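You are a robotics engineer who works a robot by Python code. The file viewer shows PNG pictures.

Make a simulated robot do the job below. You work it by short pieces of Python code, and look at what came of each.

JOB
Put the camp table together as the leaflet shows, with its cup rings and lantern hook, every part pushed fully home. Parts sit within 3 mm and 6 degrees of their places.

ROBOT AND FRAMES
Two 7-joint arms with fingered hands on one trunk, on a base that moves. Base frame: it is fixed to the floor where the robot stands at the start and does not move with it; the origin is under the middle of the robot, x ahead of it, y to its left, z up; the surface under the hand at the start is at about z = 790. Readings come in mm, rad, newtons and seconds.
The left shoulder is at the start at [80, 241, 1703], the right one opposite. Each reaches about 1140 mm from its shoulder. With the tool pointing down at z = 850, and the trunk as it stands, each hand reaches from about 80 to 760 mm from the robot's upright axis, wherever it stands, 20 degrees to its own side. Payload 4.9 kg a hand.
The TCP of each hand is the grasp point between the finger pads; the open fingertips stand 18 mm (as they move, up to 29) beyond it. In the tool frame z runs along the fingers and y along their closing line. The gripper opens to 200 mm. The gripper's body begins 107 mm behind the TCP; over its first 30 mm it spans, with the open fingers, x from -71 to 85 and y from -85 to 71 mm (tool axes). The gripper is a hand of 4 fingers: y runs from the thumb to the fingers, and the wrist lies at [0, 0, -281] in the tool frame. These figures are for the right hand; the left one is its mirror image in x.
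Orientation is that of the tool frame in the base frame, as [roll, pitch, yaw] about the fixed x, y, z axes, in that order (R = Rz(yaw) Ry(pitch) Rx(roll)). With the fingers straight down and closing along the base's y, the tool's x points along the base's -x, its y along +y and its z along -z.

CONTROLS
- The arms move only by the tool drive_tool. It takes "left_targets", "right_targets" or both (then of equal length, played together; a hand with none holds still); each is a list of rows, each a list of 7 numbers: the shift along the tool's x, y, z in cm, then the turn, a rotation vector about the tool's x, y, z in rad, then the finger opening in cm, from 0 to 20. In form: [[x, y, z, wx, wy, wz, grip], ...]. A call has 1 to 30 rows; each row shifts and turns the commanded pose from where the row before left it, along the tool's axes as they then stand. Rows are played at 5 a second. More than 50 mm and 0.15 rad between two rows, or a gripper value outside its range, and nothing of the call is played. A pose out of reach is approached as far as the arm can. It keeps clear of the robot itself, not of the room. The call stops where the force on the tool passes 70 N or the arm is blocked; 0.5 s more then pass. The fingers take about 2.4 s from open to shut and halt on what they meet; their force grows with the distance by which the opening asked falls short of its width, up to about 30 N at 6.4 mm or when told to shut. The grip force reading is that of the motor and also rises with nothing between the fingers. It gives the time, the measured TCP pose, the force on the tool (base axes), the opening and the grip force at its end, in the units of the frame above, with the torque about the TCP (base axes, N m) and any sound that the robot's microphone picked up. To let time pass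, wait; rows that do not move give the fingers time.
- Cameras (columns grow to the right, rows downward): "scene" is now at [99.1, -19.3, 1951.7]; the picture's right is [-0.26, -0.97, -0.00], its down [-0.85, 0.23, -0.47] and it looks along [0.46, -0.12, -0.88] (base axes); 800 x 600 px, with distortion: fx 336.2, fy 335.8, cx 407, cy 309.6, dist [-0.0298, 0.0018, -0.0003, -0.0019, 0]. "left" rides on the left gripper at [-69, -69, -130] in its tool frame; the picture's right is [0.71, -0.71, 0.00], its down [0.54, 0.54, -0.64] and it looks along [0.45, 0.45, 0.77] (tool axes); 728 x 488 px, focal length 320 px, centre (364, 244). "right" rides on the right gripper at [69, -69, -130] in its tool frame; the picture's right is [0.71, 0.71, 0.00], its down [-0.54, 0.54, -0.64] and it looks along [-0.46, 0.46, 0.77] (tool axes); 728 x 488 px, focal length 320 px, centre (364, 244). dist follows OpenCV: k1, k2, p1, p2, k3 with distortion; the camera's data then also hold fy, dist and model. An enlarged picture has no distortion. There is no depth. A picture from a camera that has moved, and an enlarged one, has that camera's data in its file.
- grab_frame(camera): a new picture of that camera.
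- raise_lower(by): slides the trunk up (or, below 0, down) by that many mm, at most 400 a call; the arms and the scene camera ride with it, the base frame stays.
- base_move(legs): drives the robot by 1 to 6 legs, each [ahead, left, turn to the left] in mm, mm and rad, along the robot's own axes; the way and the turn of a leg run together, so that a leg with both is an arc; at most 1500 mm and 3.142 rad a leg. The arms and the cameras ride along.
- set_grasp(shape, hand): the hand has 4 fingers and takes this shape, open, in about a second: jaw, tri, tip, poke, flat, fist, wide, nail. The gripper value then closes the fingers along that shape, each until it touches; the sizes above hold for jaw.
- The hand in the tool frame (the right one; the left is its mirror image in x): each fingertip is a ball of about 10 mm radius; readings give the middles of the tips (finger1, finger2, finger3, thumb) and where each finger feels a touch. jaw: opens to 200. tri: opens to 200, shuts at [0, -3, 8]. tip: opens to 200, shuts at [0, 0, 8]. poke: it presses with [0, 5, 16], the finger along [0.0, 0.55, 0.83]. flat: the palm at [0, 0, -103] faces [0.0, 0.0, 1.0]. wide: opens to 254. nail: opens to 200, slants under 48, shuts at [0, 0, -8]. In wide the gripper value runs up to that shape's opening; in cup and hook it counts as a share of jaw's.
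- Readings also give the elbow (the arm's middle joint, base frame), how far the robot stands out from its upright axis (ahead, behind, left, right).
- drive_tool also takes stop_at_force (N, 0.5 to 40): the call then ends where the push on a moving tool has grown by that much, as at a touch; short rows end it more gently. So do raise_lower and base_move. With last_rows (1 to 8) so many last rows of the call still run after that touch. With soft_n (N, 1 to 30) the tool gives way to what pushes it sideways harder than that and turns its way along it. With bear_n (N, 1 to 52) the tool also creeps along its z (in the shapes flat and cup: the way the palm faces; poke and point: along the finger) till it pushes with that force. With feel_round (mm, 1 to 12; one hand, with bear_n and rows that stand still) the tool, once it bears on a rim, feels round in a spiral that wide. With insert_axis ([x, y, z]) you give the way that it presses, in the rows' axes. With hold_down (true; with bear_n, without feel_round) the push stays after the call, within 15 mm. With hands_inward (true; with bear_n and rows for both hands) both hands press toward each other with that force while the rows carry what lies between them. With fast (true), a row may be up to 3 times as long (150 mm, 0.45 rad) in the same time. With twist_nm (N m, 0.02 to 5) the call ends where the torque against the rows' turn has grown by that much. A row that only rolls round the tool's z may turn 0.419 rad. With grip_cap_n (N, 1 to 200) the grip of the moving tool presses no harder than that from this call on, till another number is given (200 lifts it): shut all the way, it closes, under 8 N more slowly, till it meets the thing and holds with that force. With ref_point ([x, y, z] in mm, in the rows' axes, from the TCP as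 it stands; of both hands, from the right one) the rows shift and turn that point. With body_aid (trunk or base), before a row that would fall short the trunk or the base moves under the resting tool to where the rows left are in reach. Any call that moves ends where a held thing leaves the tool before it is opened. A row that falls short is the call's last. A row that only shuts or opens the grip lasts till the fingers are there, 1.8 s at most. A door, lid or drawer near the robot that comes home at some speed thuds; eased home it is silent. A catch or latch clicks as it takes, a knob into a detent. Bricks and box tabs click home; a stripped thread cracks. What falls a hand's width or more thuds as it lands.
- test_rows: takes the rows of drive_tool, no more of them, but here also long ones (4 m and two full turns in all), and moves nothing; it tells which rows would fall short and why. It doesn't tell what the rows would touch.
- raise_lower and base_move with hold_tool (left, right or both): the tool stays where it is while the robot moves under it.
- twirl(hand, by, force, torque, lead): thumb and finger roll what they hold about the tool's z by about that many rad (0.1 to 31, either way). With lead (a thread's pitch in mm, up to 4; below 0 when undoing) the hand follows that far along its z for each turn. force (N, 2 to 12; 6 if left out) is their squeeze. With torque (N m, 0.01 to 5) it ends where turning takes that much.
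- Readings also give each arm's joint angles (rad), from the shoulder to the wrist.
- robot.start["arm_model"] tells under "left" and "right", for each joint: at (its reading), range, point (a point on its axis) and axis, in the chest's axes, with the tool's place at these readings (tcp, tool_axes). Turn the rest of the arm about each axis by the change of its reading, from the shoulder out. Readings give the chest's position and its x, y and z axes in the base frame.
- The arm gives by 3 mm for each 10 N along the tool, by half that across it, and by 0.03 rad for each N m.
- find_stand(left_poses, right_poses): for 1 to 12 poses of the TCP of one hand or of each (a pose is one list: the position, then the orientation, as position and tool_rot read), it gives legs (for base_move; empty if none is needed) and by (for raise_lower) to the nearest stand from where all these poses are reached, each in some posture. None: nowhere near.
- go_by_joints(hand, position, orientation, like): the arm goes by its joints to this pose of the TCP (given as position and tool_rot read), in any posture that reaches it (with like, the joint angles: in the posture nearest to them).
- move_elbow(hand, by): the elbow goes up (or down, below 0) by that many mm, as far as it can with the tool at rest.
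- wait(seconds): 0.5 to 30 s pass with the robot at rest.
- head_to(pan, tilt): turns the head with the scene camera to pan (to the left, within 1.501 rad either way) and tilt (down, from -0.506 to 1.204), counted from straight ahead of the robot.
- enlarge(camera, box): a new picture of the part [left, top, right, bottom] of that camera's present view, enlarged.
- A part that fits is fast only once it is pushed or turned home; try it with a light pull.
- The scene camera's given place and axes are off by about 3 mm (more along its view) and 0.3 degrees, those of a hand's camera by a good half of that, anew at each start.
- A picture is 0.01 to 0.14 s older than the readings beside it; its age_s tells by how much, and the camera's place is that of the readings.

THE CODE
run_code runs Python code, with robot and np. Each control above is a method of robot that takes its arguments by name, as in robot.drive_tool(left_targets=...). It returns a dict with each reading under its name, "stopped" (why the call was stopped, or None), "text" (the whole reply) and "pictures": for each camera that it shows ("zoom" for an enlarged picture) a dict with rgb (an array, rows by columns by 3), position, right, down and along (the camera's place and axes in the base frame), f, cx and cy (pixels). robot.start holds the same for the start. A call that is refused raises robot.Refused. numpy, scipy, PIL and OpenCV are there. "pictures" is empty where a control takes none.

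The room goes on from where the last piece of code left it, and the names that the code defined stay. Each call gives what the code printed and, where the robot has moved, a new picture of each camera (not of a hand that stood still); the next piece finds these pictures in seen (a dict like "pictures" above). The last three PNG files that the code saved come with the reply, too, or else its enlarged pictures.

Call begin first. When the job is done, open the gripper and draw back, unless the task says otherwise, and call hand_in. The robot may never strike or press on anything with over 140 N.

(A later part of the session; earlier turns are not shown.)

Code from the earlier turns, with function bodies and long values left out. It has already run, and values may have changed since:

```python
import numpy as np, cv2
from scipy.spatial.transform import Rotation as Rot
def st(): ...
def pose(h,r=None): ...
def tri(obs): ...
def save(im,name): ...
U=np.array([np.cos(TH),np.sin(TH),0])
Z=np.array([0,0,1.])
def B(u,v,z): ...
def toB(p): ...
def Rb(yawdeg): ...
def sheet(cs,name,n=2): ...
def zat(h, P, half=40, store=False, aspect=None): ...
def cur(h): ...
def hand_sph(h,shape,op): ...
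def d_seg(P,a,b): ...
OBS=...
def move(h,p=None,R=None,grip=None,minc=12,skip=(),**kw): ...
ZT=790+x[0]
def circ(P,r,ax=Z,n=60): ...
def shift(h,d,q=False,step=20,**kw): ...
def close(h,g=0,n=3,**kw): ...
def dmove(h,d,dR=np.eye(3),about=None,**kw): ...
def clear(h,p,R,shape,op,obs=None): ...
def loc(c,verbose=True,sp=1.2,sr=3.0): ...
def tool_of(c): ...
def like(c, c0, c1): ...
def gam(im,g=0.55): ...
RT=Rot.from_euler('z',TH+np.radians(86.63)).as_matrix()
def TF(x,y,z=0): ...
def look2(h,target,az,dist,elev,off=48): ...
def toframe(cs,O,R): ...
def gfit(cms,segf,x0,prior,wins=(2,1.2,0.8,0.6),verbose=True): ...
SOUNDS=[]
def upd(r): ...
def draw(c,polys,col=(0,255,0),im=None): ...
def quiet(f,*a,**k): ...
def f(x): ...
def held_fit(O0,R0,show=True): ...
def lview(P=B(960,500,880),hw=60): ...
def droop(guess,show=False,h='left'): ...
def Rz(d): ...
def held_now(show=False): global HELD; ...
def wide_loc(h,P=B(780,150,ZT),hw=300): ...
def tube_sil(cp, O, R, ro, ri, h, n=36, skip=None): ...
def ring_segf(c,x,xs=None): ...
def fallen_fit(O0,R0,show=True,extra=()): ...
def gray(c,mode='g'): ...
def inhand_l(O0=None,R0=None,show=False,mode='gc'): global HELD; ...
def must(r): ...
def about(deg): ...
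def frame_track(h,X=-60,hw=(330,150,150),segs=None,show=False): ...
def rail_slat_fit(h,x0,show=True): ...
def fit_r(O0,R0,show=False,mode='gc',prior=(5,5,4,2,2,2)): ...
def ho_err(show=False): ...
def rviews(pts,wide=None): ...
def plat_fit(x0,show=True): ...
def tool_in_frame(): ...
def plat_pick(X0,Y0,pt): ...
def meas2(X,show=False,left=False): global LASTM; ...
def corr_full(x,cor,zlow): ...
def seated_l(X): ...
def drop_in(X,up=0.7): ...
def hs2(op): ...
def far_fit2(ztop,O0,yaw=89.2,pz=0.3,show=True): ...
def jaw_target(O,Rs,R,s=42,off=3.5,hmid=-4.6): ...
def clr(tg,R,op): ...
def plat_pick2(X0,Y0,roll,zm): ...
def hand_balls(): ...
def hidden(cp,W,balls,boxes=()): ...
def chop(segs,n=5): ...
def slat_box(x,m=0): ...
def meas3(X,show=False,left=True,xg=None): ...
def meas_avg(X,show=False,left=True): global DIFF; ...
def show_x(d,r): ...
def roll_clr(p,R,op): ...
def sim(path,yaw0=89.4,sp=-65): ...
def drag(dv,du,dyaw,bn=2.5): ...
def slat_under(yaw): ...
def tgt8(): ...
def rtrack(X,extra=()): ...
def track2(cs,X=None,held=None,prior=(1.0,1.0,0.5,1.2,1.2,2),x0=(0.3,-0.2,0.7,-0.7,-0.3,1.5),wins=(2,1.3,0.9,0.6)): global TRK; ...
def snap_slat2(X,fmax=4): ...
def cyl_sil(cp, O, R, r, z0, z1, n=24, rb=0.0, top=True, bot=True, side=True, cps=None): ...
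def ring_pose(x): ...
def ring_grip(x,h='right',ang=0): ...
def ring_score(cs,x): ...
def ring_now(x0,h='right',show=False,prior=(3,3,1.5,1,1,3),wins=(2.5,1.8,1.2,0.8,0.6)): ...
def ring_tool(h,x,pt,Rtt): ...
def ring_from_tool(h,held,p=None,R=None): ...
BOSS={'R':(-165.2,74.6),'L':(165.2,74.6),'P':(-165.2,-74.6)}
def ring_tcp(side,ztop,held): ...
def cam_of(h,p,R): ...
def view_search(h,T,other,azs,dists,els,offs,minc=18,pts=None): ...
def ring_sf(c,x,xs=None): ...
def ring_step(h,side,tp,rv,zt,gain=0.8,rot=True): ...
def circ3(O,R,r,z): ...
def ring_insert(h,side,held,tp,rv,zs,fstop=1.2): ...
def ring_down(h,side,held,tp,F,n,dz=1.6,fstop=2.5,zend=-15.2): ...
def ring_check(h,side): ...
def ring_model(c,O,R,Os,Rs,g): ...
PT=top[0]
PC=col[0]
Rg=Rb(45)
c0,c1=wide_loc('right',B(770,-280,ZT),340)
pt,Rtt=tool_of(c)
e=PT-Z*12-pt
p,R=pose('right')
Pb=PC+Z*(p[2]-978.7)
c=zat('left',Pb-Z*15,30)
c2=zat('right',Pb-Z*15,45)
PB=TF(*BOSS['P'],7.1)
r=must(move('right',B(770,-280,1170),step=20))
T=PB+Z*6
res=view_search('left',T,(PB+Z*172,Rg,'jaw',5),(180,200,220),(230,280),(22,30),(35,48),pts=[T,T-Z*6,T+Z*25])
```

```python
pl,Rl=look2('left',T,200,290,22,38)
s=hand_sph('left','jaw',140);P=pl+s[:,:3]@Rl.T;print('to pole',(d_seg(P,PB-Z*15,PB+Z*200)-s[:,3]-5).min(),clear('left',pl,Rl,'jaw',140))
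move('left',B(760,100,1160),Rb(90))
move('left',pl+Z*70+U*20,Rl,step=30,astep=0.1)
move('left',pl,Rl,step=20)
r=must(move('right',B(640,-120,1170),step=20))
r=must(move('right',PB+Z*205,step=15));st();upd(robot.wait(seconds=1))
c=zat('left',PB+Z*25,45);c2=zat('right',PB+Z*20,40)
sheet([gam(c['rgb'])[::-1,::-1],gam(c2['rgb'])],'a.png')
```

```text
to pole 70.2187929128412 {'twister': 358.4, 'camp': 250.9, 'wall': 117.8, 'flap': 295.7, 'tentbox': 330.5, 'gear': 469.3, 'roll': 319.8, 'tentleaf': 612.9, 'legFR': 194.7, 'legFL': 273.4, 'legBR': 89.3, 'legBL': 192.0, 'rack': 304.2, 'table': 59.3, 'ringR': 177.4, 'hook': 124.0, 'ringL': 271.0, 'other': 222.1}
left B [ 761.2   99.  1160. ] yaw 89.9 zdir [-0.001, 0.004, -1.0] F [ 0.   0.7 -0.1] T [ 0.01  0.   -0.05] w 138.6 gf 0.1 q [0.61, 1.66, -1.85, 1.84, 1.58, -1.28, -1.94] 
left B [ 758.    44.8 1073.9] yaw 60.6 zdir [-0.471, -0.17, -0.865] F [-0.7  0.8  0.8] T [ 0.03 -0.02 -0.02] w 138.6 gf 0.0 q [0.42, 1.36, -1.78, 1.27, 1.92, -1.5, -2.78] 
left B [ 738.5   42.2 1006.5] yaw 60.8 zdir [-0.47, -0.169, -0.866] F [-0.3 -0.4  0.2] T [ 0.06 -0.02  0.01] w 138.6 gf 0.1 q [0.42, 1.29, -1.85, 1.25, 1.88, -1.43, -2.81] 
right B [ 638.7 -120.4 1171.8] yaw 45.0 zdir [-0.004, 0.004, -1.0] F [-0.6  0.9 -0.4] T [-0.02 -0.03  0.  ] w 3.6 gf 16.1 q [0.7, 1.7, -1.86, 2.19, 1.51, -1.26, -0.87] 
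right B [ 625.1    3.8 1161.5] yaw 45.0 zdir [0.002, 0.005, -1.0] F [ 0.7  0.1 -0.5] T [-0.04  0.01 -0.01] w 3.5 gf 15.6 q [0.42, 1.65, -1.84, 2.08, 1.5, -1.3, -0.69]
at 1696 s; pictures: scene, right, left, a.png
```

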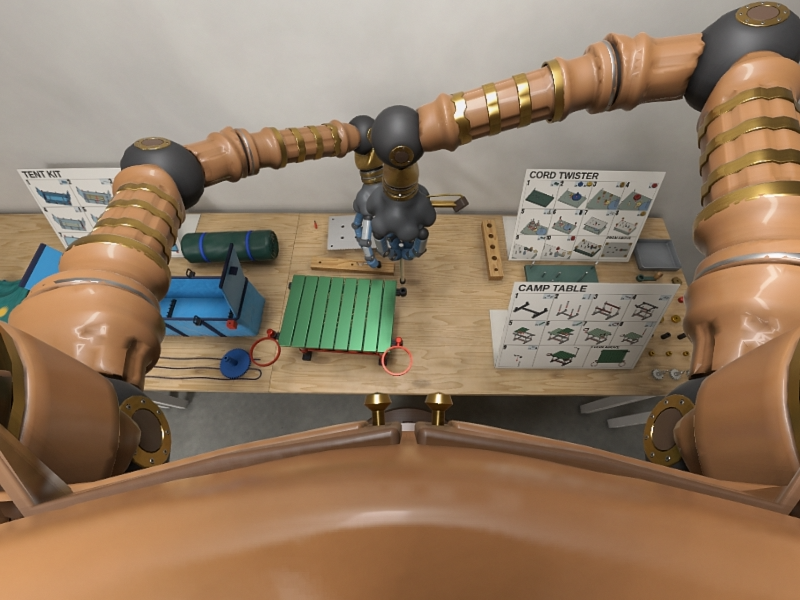

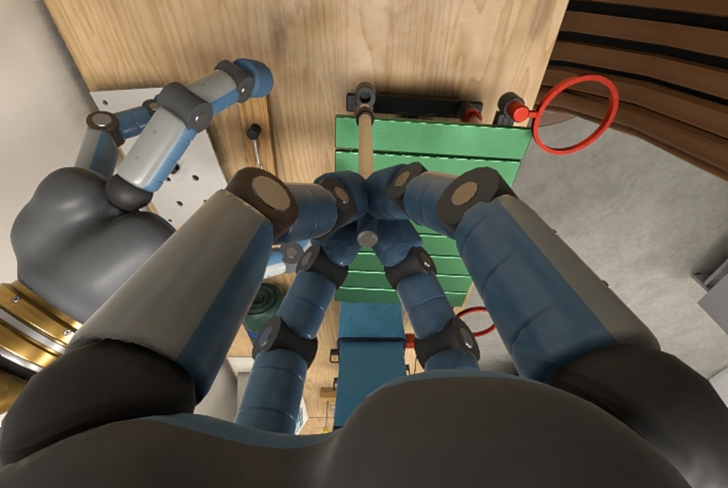

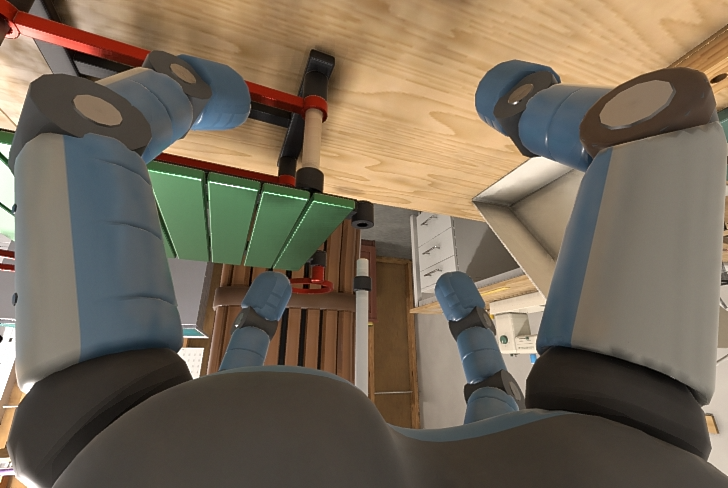

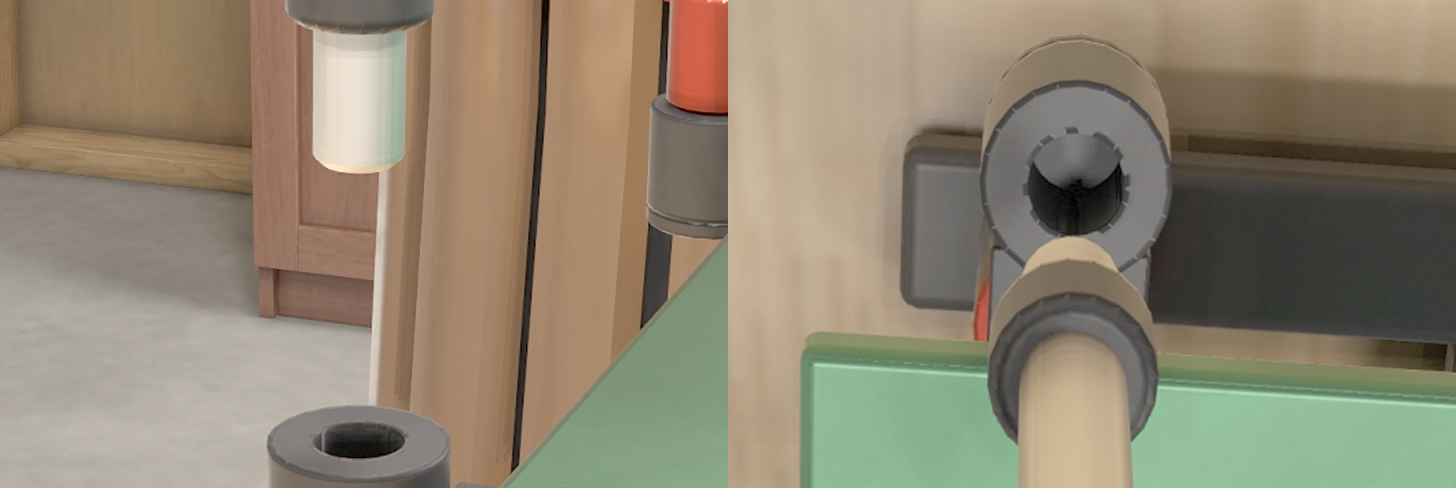

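```python
PG=dict(rs=4.7,z1=15.5,rc=7.6,z2=25.0,rp=4.75,L=183.2);PGK=list(PG)
def pole_pose(x): return PB+RT@x[:3],RT@Rot.from_rotvec(np.radians([x[3],x[4],0])).as_matrix()
def pole_sf(c,x,xs=None):
    xs=x if xs is None else xs;g=dict(zip(PGK,x[5:])) if len(x)>5 else PG
    O,R=pole_pose(x);Os,Rs=pole_pose(xs);q=Rs.T@(c['p']-Os);el=np.arctan2(q[2],np.hypot(q[0],q[1]));hid=(PG['rc']-PG['rs'])*np.tan(el)+1.5
    out=[];zmin=-xs[2]+0.8
    if zmin<0.5: out+=cyl_sil(c['p'],O,R,g['rs']-0.4,0.2,5,cps=q,top=False,side=False)
    if el<0.9 and max(zmin,0.5)<PG['z1']-hid-2: out+=cyl_sil(c['p'],O,R,g['rs'],max(zmin,0.5),g['z1']-hid,cps=q,top=False,bot=False)
    out+=cyl_sil(c['p'],O,R,g['rc'],g['z1']+0.4,g['z2'],cps=q,top=el>0.9,rb=1.0)
    out+=cyl_sil(c['p'],O,R,g['rp'],g['z2']+(5 if el<0.9 else 22),115,cps=q,top=False,bot=False)
    if el>0.9 and c.get('top'): out+=cyl_sil(c['p'],O,R,g['rp'],g['L']-8,g['L'],cps=q,bot=False,rb=1.0)
    return out
def pole_meas(x0,show=False,shape_fit=False,wins=(2.5,1.8,1.2,0.8,0.6)):
    O,R=pole_pose(np.array(x0,float))
    c0=zat('right',B(640,-60,ZT),340);c1=loc(c0)
    fv=[like(zat('right',P,hw),c0,c1) for P,hw in ((PB,35),(TF(-110,-105,8),70),(TF(-110,105,8),70))]+[c1]
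    Oh,Rh=track2(fv);th=TRK
    ch=toframe([like(zat('right',P,hw),c0,c1) for P,hw in ((O+R[:,2]*20,30),(O+R[:,2]*80,60),(O+R[:,2]*PG['L'],45))],Oh,Rh);ch[2]['top']=True
    fo=[zat('left',P,hw) for P,hw in ((PB,30),(TF(-90,-105,8),90),(TF(-90,105,8),70))]+[cur('left')]
    Oo,Ro=track2(fo,prior=(2,2,1.2,2,2,3),x0=(0,0,0.5,0,0,1.5),wins=(2.5,1.8,1.2,0.8,0.6));to=TRK
    co=toframe([zat('left',O+R[:,2]*14,35),zat('left',O+R[:,2]*70,90)],Oo,Ro)
    cms=[(c,'g') for c in ch+co]
    if shape_fit:
        xs=gfit(cms,pole_sf,np.r_[x0,[PG[k] for k in PGK]],(3,3,3,2,2,.4,1.5,.5,1.5,.4,2),wins=wins);PG.update(dict(zip(PGK,xs[5:])));print(xs);x0=xs[:5]
    x=gfit(cms,pole_sf,np.array(x0,float),(3,3,3,2,2),wins=wins);print('pole',x)
    if show:
        def dr(t,i):
            c=t[0][i][0];return draw(c,[s for (cc,m),ss in zip(*t) if cc['rgb'] is c['rgb'] for s in ss],im=gam(c['rgb']))
        def dp(c): return draw(c,[np.array(s) for s in pole_sf(c,x)],(255,0,255),im=gam(c['rgb']))
        sheet([dr(th,0),dr(to,0)[::-1,::-1],dp(ch[0]),dp(co[0])[::-1,::-1],dp(ch[2]),dp(co[1])[::-1,::-1]],'a.png')
    return x
c=zat('left',PB+Z*25,45);c2=zat('right',PB+Z*20,40)
t0=tri([(c,(727-359,487-159)),(c2,(1073-728,368))]) ;print(RT.T@(t0[0]-PB))
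xp=pole_meas([-0.5,0,34.5,0,0],True,True,wins=(3,2.2,1.5,1.0,0.6))
```

```text
[ 3.91 -2.64 36.82]
loc n 1006 corr [ 0.96 -0.32  0.41 -2.1   1.32  1.66] med 0.15
gfit [(49, 0.13), (1, 0.07), (18, 0.18), (16, 0.05), (15, 0.28), (11, 0.34), (78, 0.34), (34, 0.24)]
track2 [ 0.28 -0.19  0.59 -1.61 -0.56 -2.4 ]
gfit [(47, 0.21), (7, 0.02), (40, 0.11), (56, 0.05), (32, 0.23), (38, 0.08), (48, 0.48), (83, 0.33)]
track2 [ 2.25  0.17  2.26  0.33  2.27 -0.22]
gfit [(58, 0.1), (111, 0.08), (19, 0.11), (50, 0.1), (101, 0.06)]
[  0.32  -0.51  33.14  -0.64   0.38   5.01  15.95   7.59  25.75   5.   184.24]
gfit [(57, 0.11), (110, 0.07), (17, 0.11), (48, 0.1), (100, 0.04)]
pole [ 0.32 -0.51 33.14 -0.63  0.39]
at 1696 s; pictures: a.png
```

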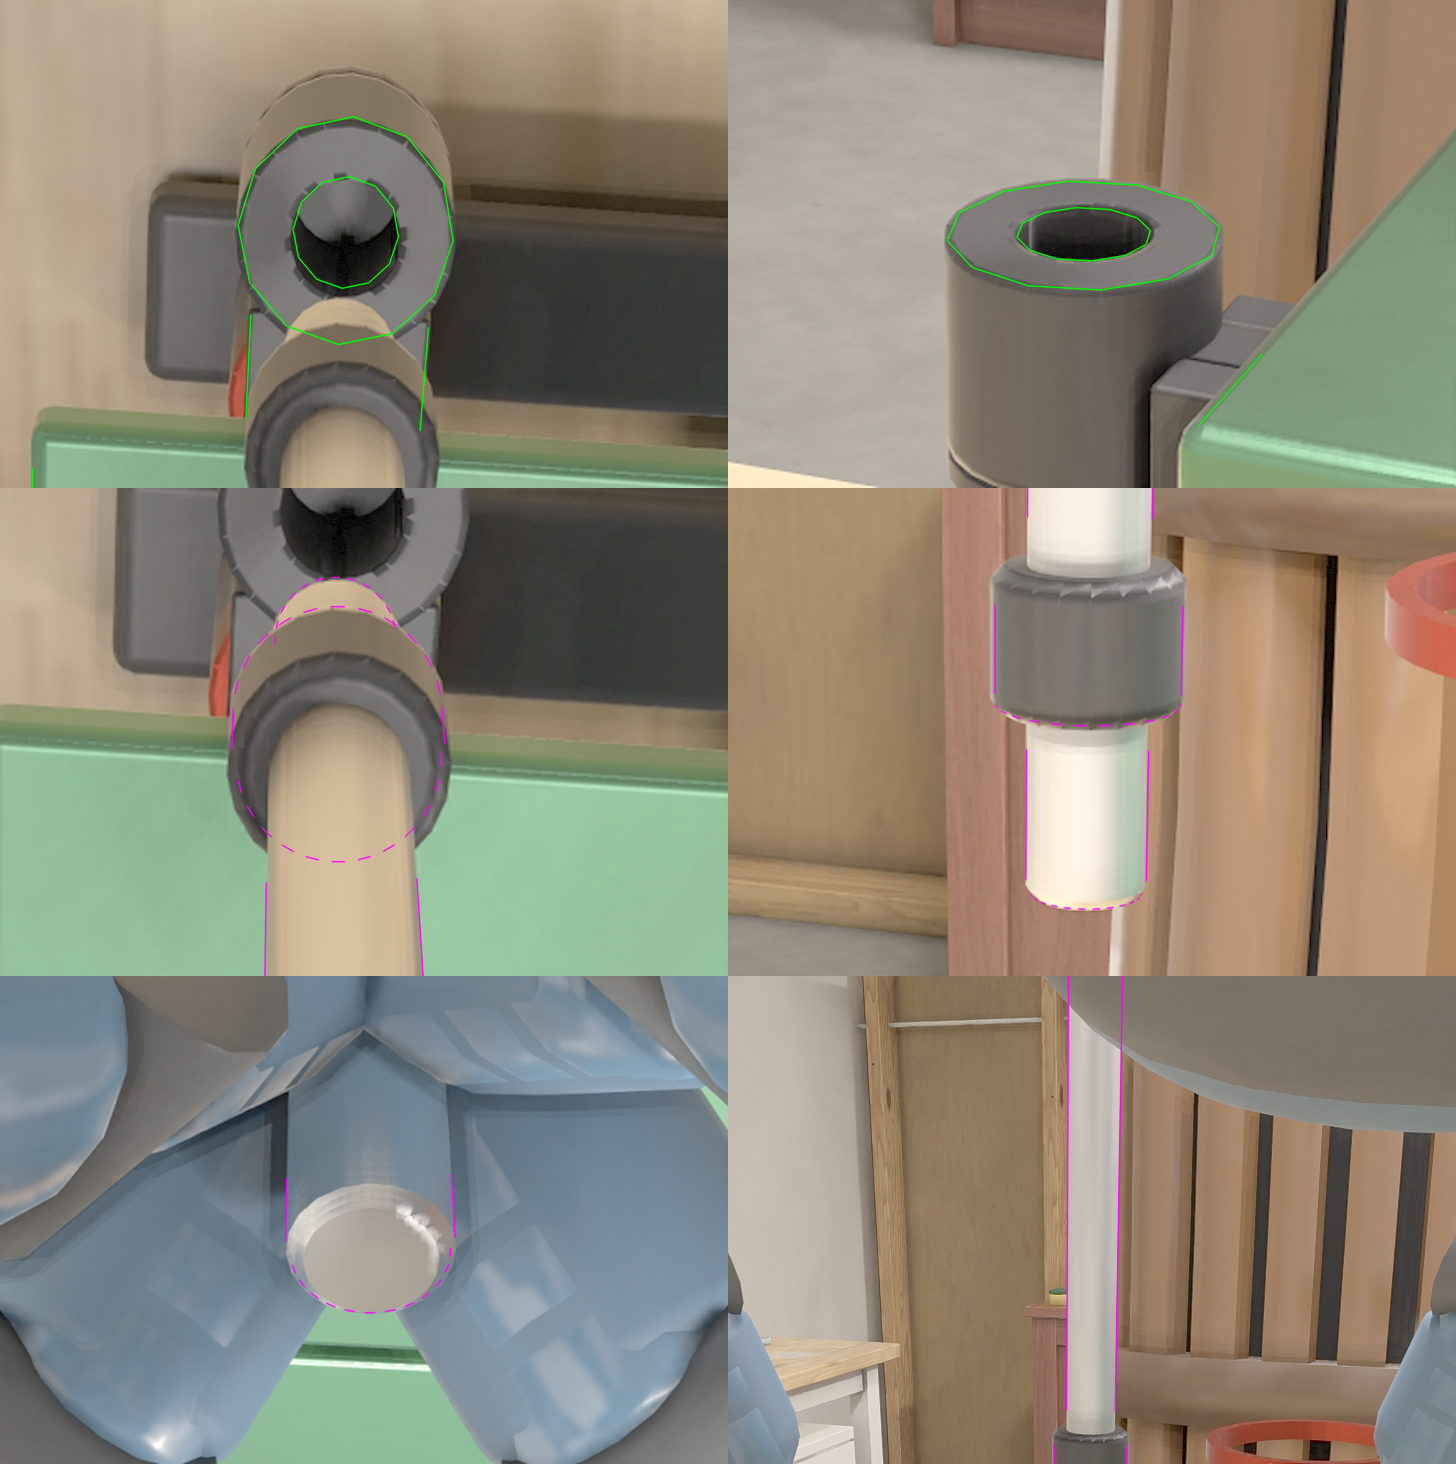

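```python
PG['rc']=7.85
def pole_step(x,zt,gain=0.8,rot=True):
    d=np.array([-gain*x[0],-gain*x[1],zt-x[2]]);xn=x.copy();xn[:3]+=d
    if rot and np.hypot(x[3],x[4])>0.4:
        r=dmove('right',RT@d,Rot.from_rotvec(RT@np.radians([-0.8*x[3],-0.8*x[4],0])).as_matrix(),about=PB+RT@x[:3],q=True);xn[3:5]*=0.2
    else: r=shift('right',RT@d,step=6,q=True)
    must(r);st();r=st();F=RT.T@np.array(r['right_mean force'])
    x=quiet(pole_meas,xn);print('want',zt,'pole',x,'F',F.round(1));return x,F
xp,F=pole_step(xp,10)
xp,F=pole_step(xp,4)
xp,F=pole_step(xp,2)
xp=pole_meas(xp,True)
```

```text
want 10 pole [-0.07  1.4   9.97  0.41  0.05] F [-0.1  0.1 -0.4]
want 4 pole [ 2.31 -0.24  4.63  0.09 -0.57] F [ 0.2 -0.1 -0.2]
want 2 pole [-1.83  0.08  1.23 -0.28  0.3 ] F [ 0.1 -0.1 -0.4]
loc n 1126 corr [ 0.32  0.48 -0.94 -1.14  0.16  1.15] med 0.17
gfit [(49, 0.21), (15, 0.14), (12, 0.04), (12, 0.51), (4, 0.45), (74, 0.37), (19, 0.33)]
track2 [ 0.03 -0.04  0.37 -0.82 -0.39  0.17]
gfit [(45, 0.26), (8, 0.03), (38, 0.15), (56, 0.07), (23, 0.33), (39, 0.09), (43, 0.33), (76, 0.33)]
track2 [2.25 0.18 2.31 0.45 2.42 0.14]
gfit [(57, 0.12), (98, 0.06), (17, 0.13), (49, 0.09), (117, 0.16)]
pole [-1.82  0.07  1.24 -0.29  0.31]
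at 1702 s; pictures: scene, right, a.png
```

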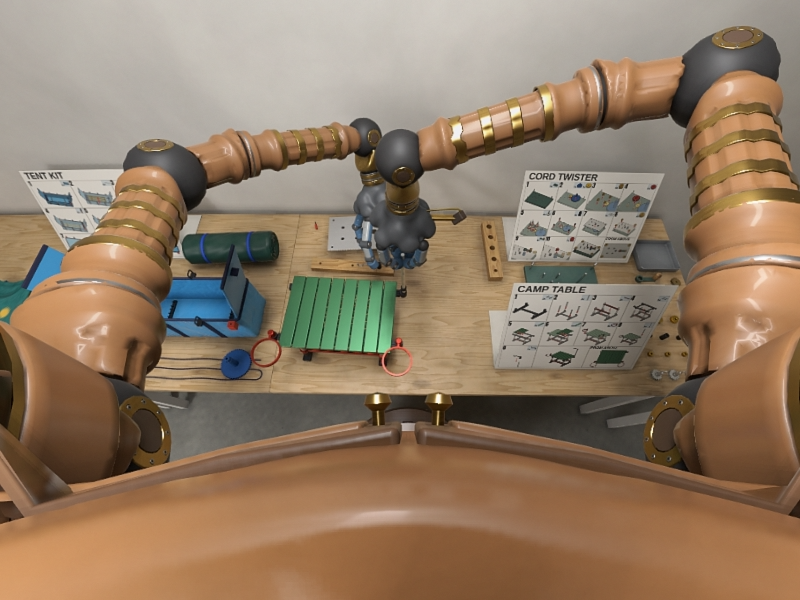

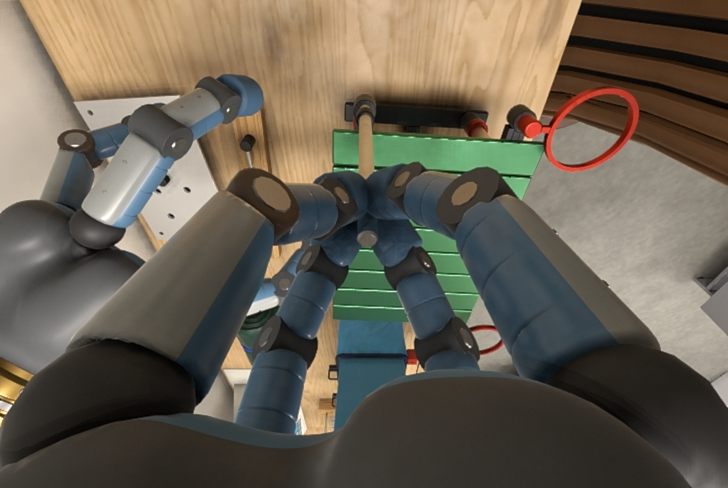

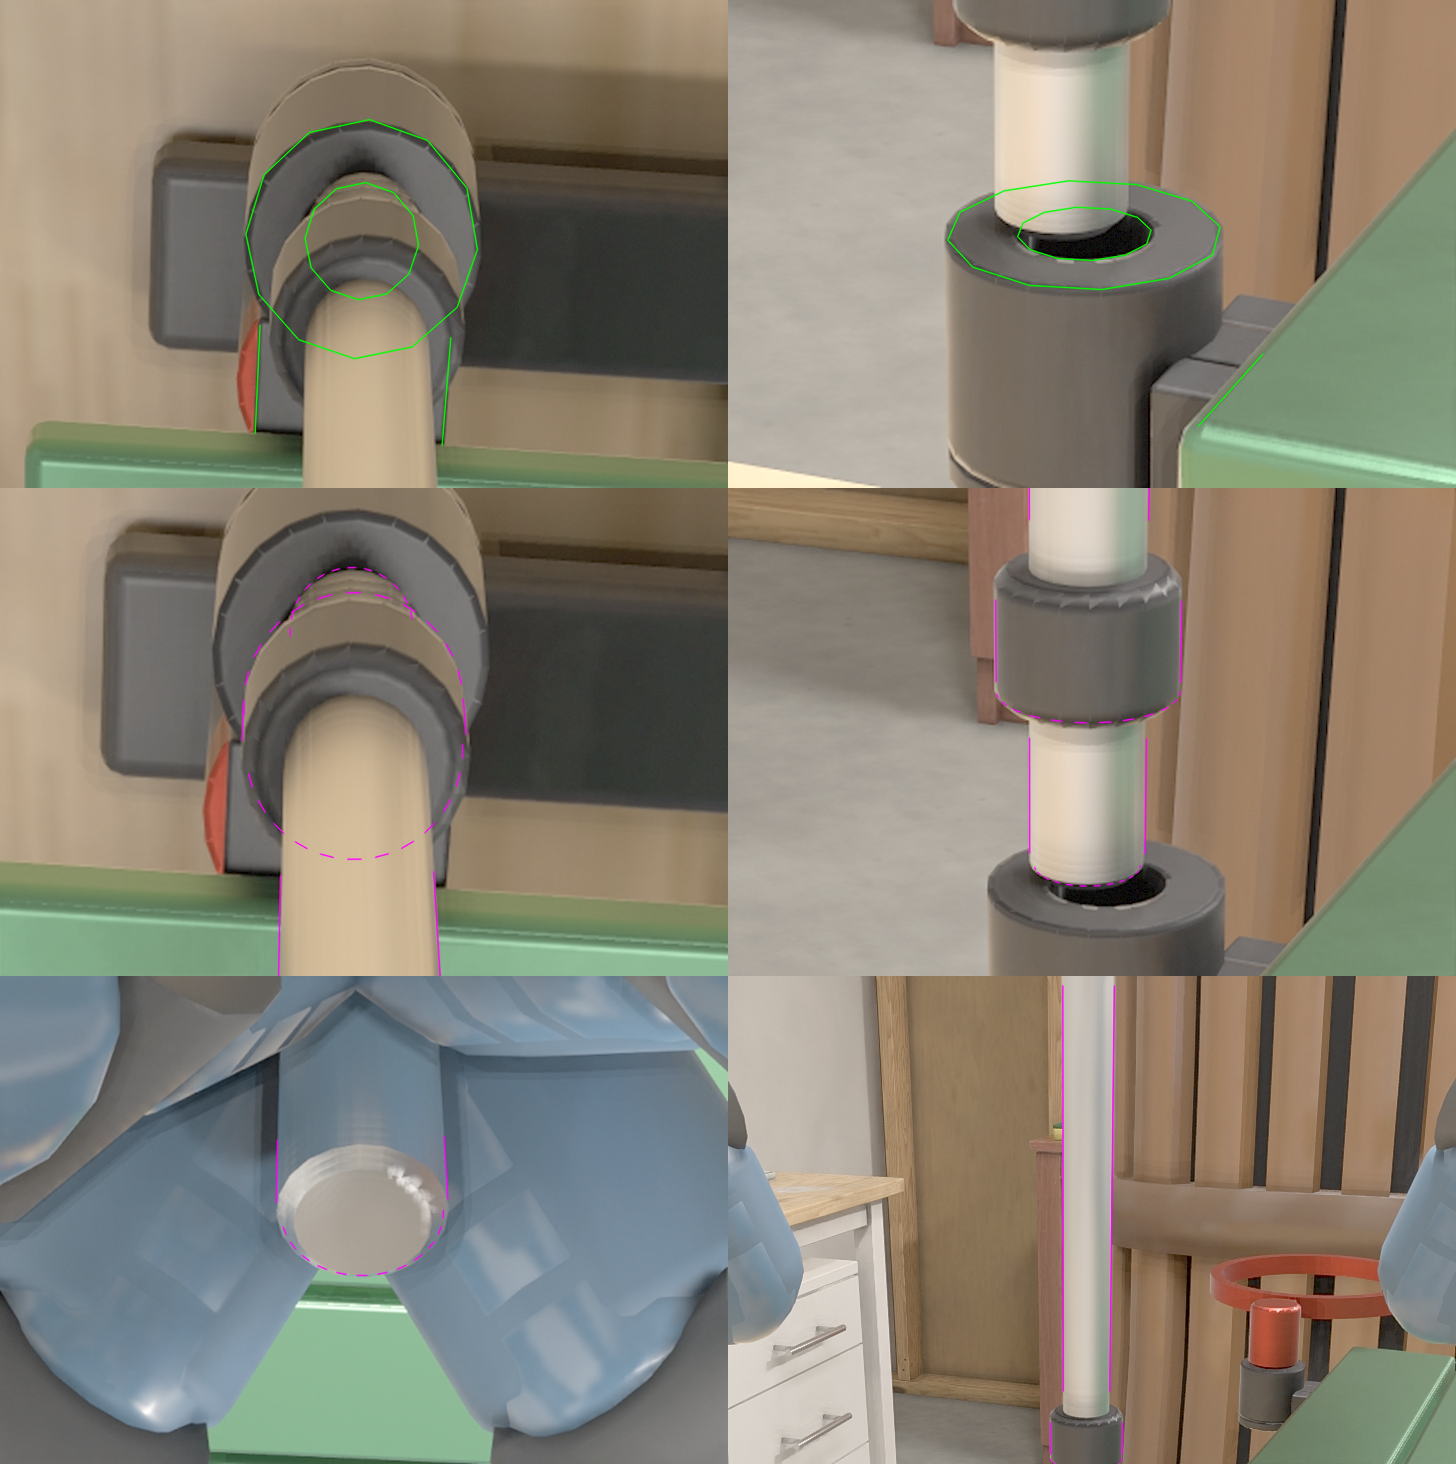

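```python
for i in range(6):
    xp,F=pole_step(xp,1.6,gain=0.55,rot=False)
    if np.hypot(xp[0],xp[1])<0.4: break
```

```text
want 1.6 pole [-0.63 -0.12  1.52 -0.26  0.3 ] F [-0.2 -0.2 -0.5]
want 1.6 pole [-0.67 -0.09  1.54 -0.21  0.32] F [ 0.  -0.3 -0.1]
want 1.6 pole [-0.58 -0.1   1.54 -0.26  0.26] F [ 0.2  0.6 -0.4]
want 1.6 pole [ 0.63 -0.18  1.77 -0.21  0.24] F [ 0.3  0.2 -0.4]
want 1.6 pole [-0.07  0.34  1.17 -0.18  0.28] F [ 0.2 -0.2 -0.3]
at 1711 s; pictures: scene, 7356_zoom.png, 7359_zoom.png, 7361_zoom.png
```

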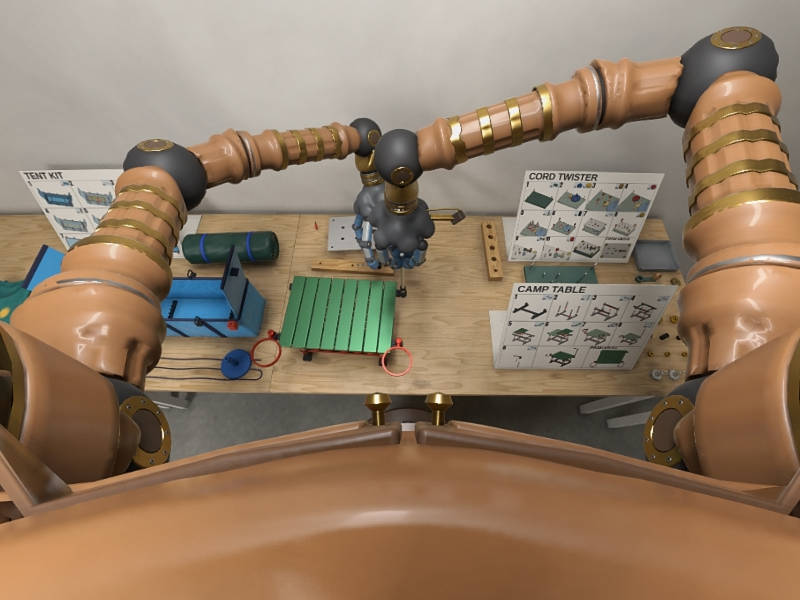

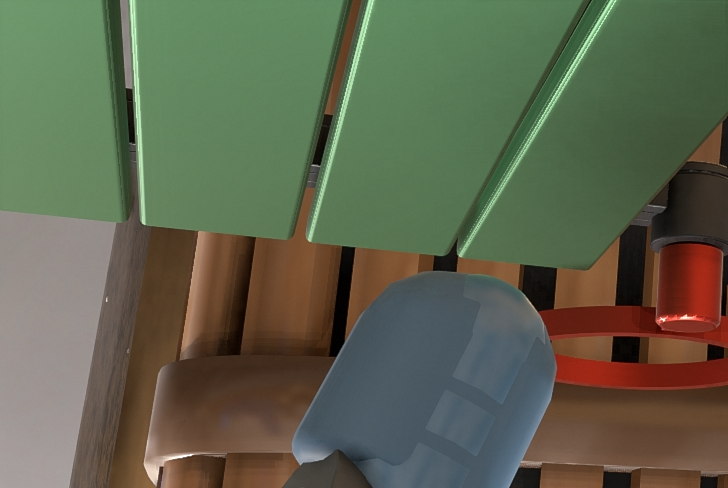

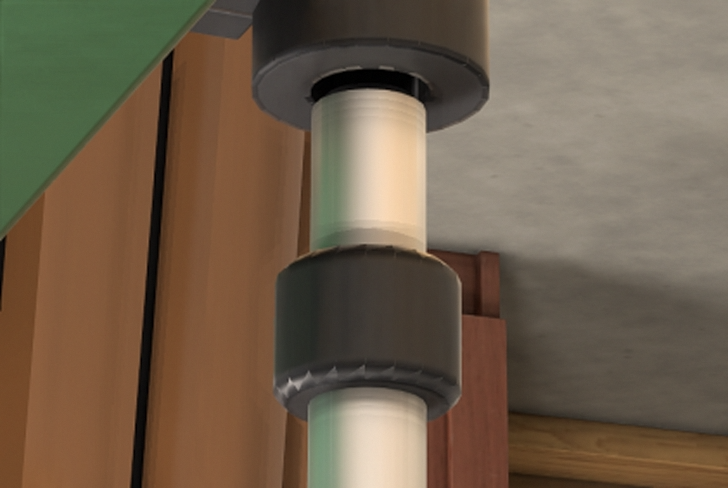

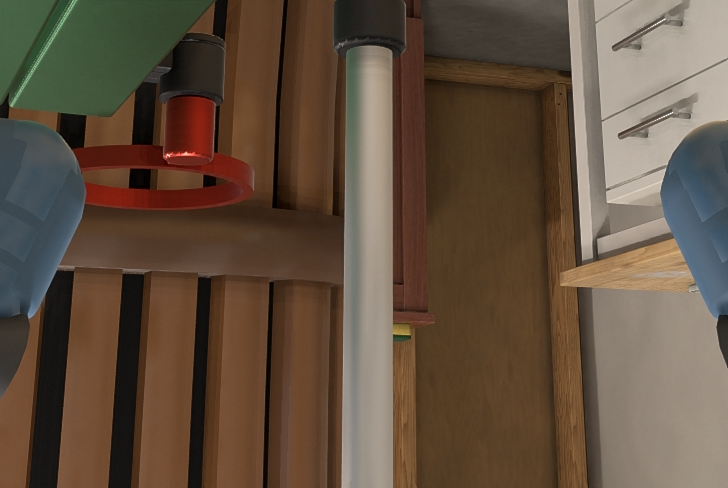

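```python
n0=len(SOUNDS)
def pole_down(x,dzs,fstop=2.0):
    for dz in dzs:
        lat=np.array([-x[4],x[3]])*np.radians(1)*160*0.3 if x[2]<-3 else -0.3*x[:2]
        lat=np.clip(lat,-0.5,0.5)
        must(shift('right',RT@np.r_[lat,-dz],step=3,q=True));r=st();F=RT.T@np.array(r['right_mean force'])
        xn=x.copy();xn[2]=max(x[2]-dz,-PG['z1'])
        x=quiet(pole_meas,xn);print('d',lat,dz,'pole',x,'F',F.round(1))
        if F[2]>fstop or len(SOUNDS)>n0: break
    return x,F
xp,F=pole_down(xp,[1.3,1.3,1.5,2,2,2,2])
xp=quiet(pole_meas,xp,True)
```

```text
d [ 0.02 -0.1 ] 1.3 pole [ 0.21 -0.32 -0.4  -0.24  0.29] F [0.2 0.  0.1]
d [-0.06  0.1 ] 1.3 pole [-0.34 -0.24 -1.06 -0.48  0.22] F [ 0.1  0.1 -0.4]
d [0.1  0.07] 1.5 pole [-0.06 -0.37 -2.67 -0.33  0.25] F [ 0.1  0.3 -0.2]
d [0.02 0.11] 2 pole [ 0.28 -0.08 -4.24 -0.46  0.18] F [ 0.2 -0.2  0.1]
d [-0.15 -0.38] 2 pole [ 0.24 -0.19 -5.83 -0.38  0.23] F [-0.1  0.1 -0.2]
d [-0.2  -0.32] 2 pole [-0.08 -0.31 -7.67 -0.33  0.06] F [-0.2  0.2 -0.3]
d [-0.05 -0.27] 2 pole [  0.24  -0.18 -10.24  -0.03   0.08] F [-0.2  0.2 -0.1]
at 1720 s; pictures: scene, right, a.png
```

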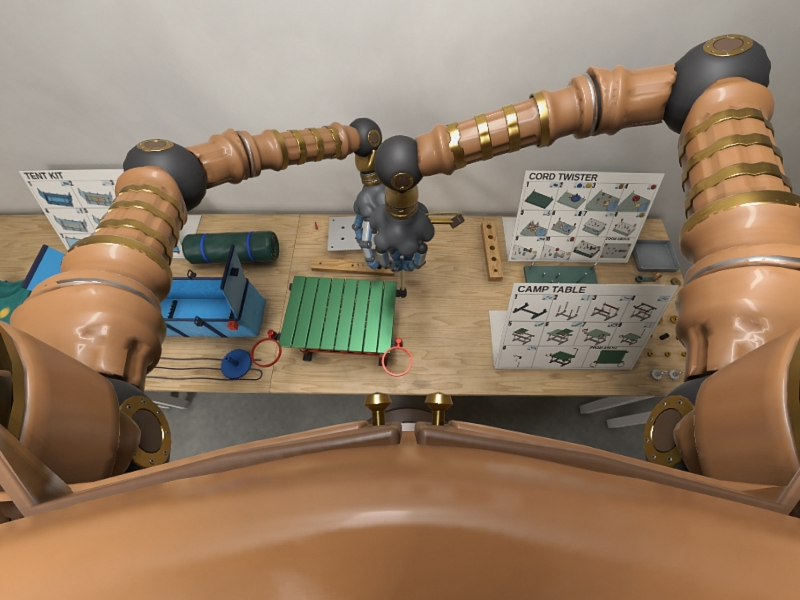

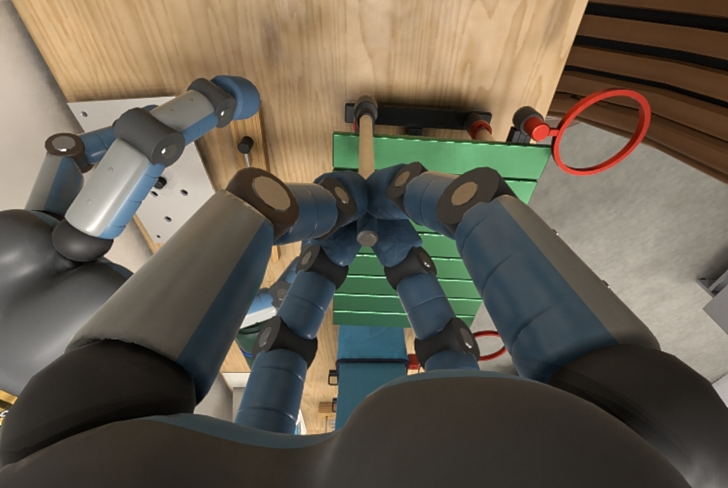

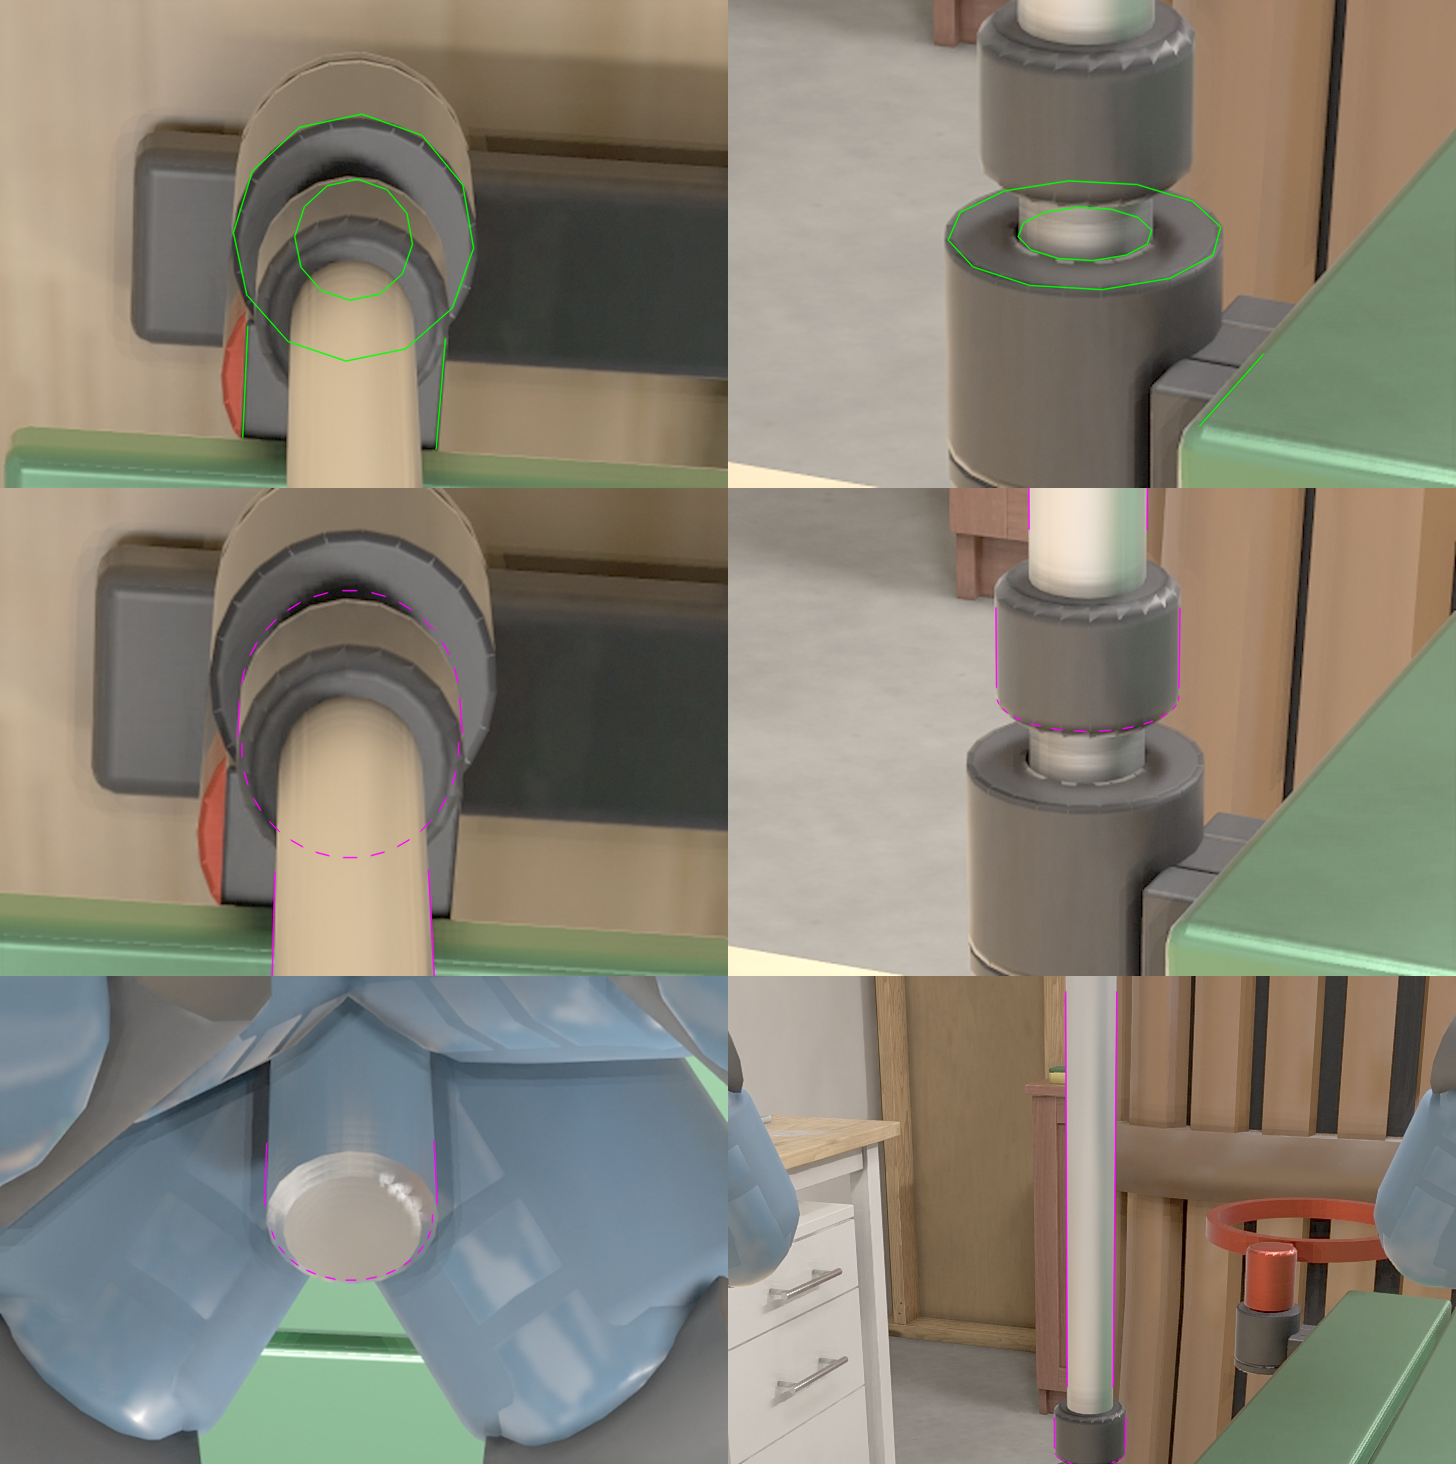

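```python
xp,F=pole_down(xp,[2,1.5,1.0,0.7,0.7,0.7,0.6,0.6,0.6],fstop=3.0)
print(SOUNDS[n0:])
xp=quiet(pole_meas,xp,True)
```

```text
d [-0.1  0. ] 2 pole [ -0.2   -0.14 -12.07  -0.27  -0.  ] F [-0.   0.1 -0.3]
d [ 0.   -0.23] 1.5 pole [ -0.04  -0.26 -13.88  -0.22  -0.03] F [-0.2 -0.2  0. ]
d [ 0.03 -0.18] 1.0 pole [  0.12  -0.2  -14.97  -0.12  -0.01] F [-0.2  0.2 -0.2]
d [ 0.01 -0.1 ] 0.7 pole [ -0.04  -0.28 -15.15  -0.02   0.14] F [-0.3  0.1 -0.1]
d [-0.12 -0.01] 0.7 pole [  0.06  -0.25 -15.42   0.14  -0.09] F [-0.2 -0.4  1.4]
   ## sound 1726.3 heard: snap
d [0.08 0.12] 0.7 pole [  0.12   0.17 -15.19   0.01   0.08] F [0.1 0.5 4.4]
[(1726.3, 'heard: snap')]
at 1727 s; pictures: scene, right, a.png
```

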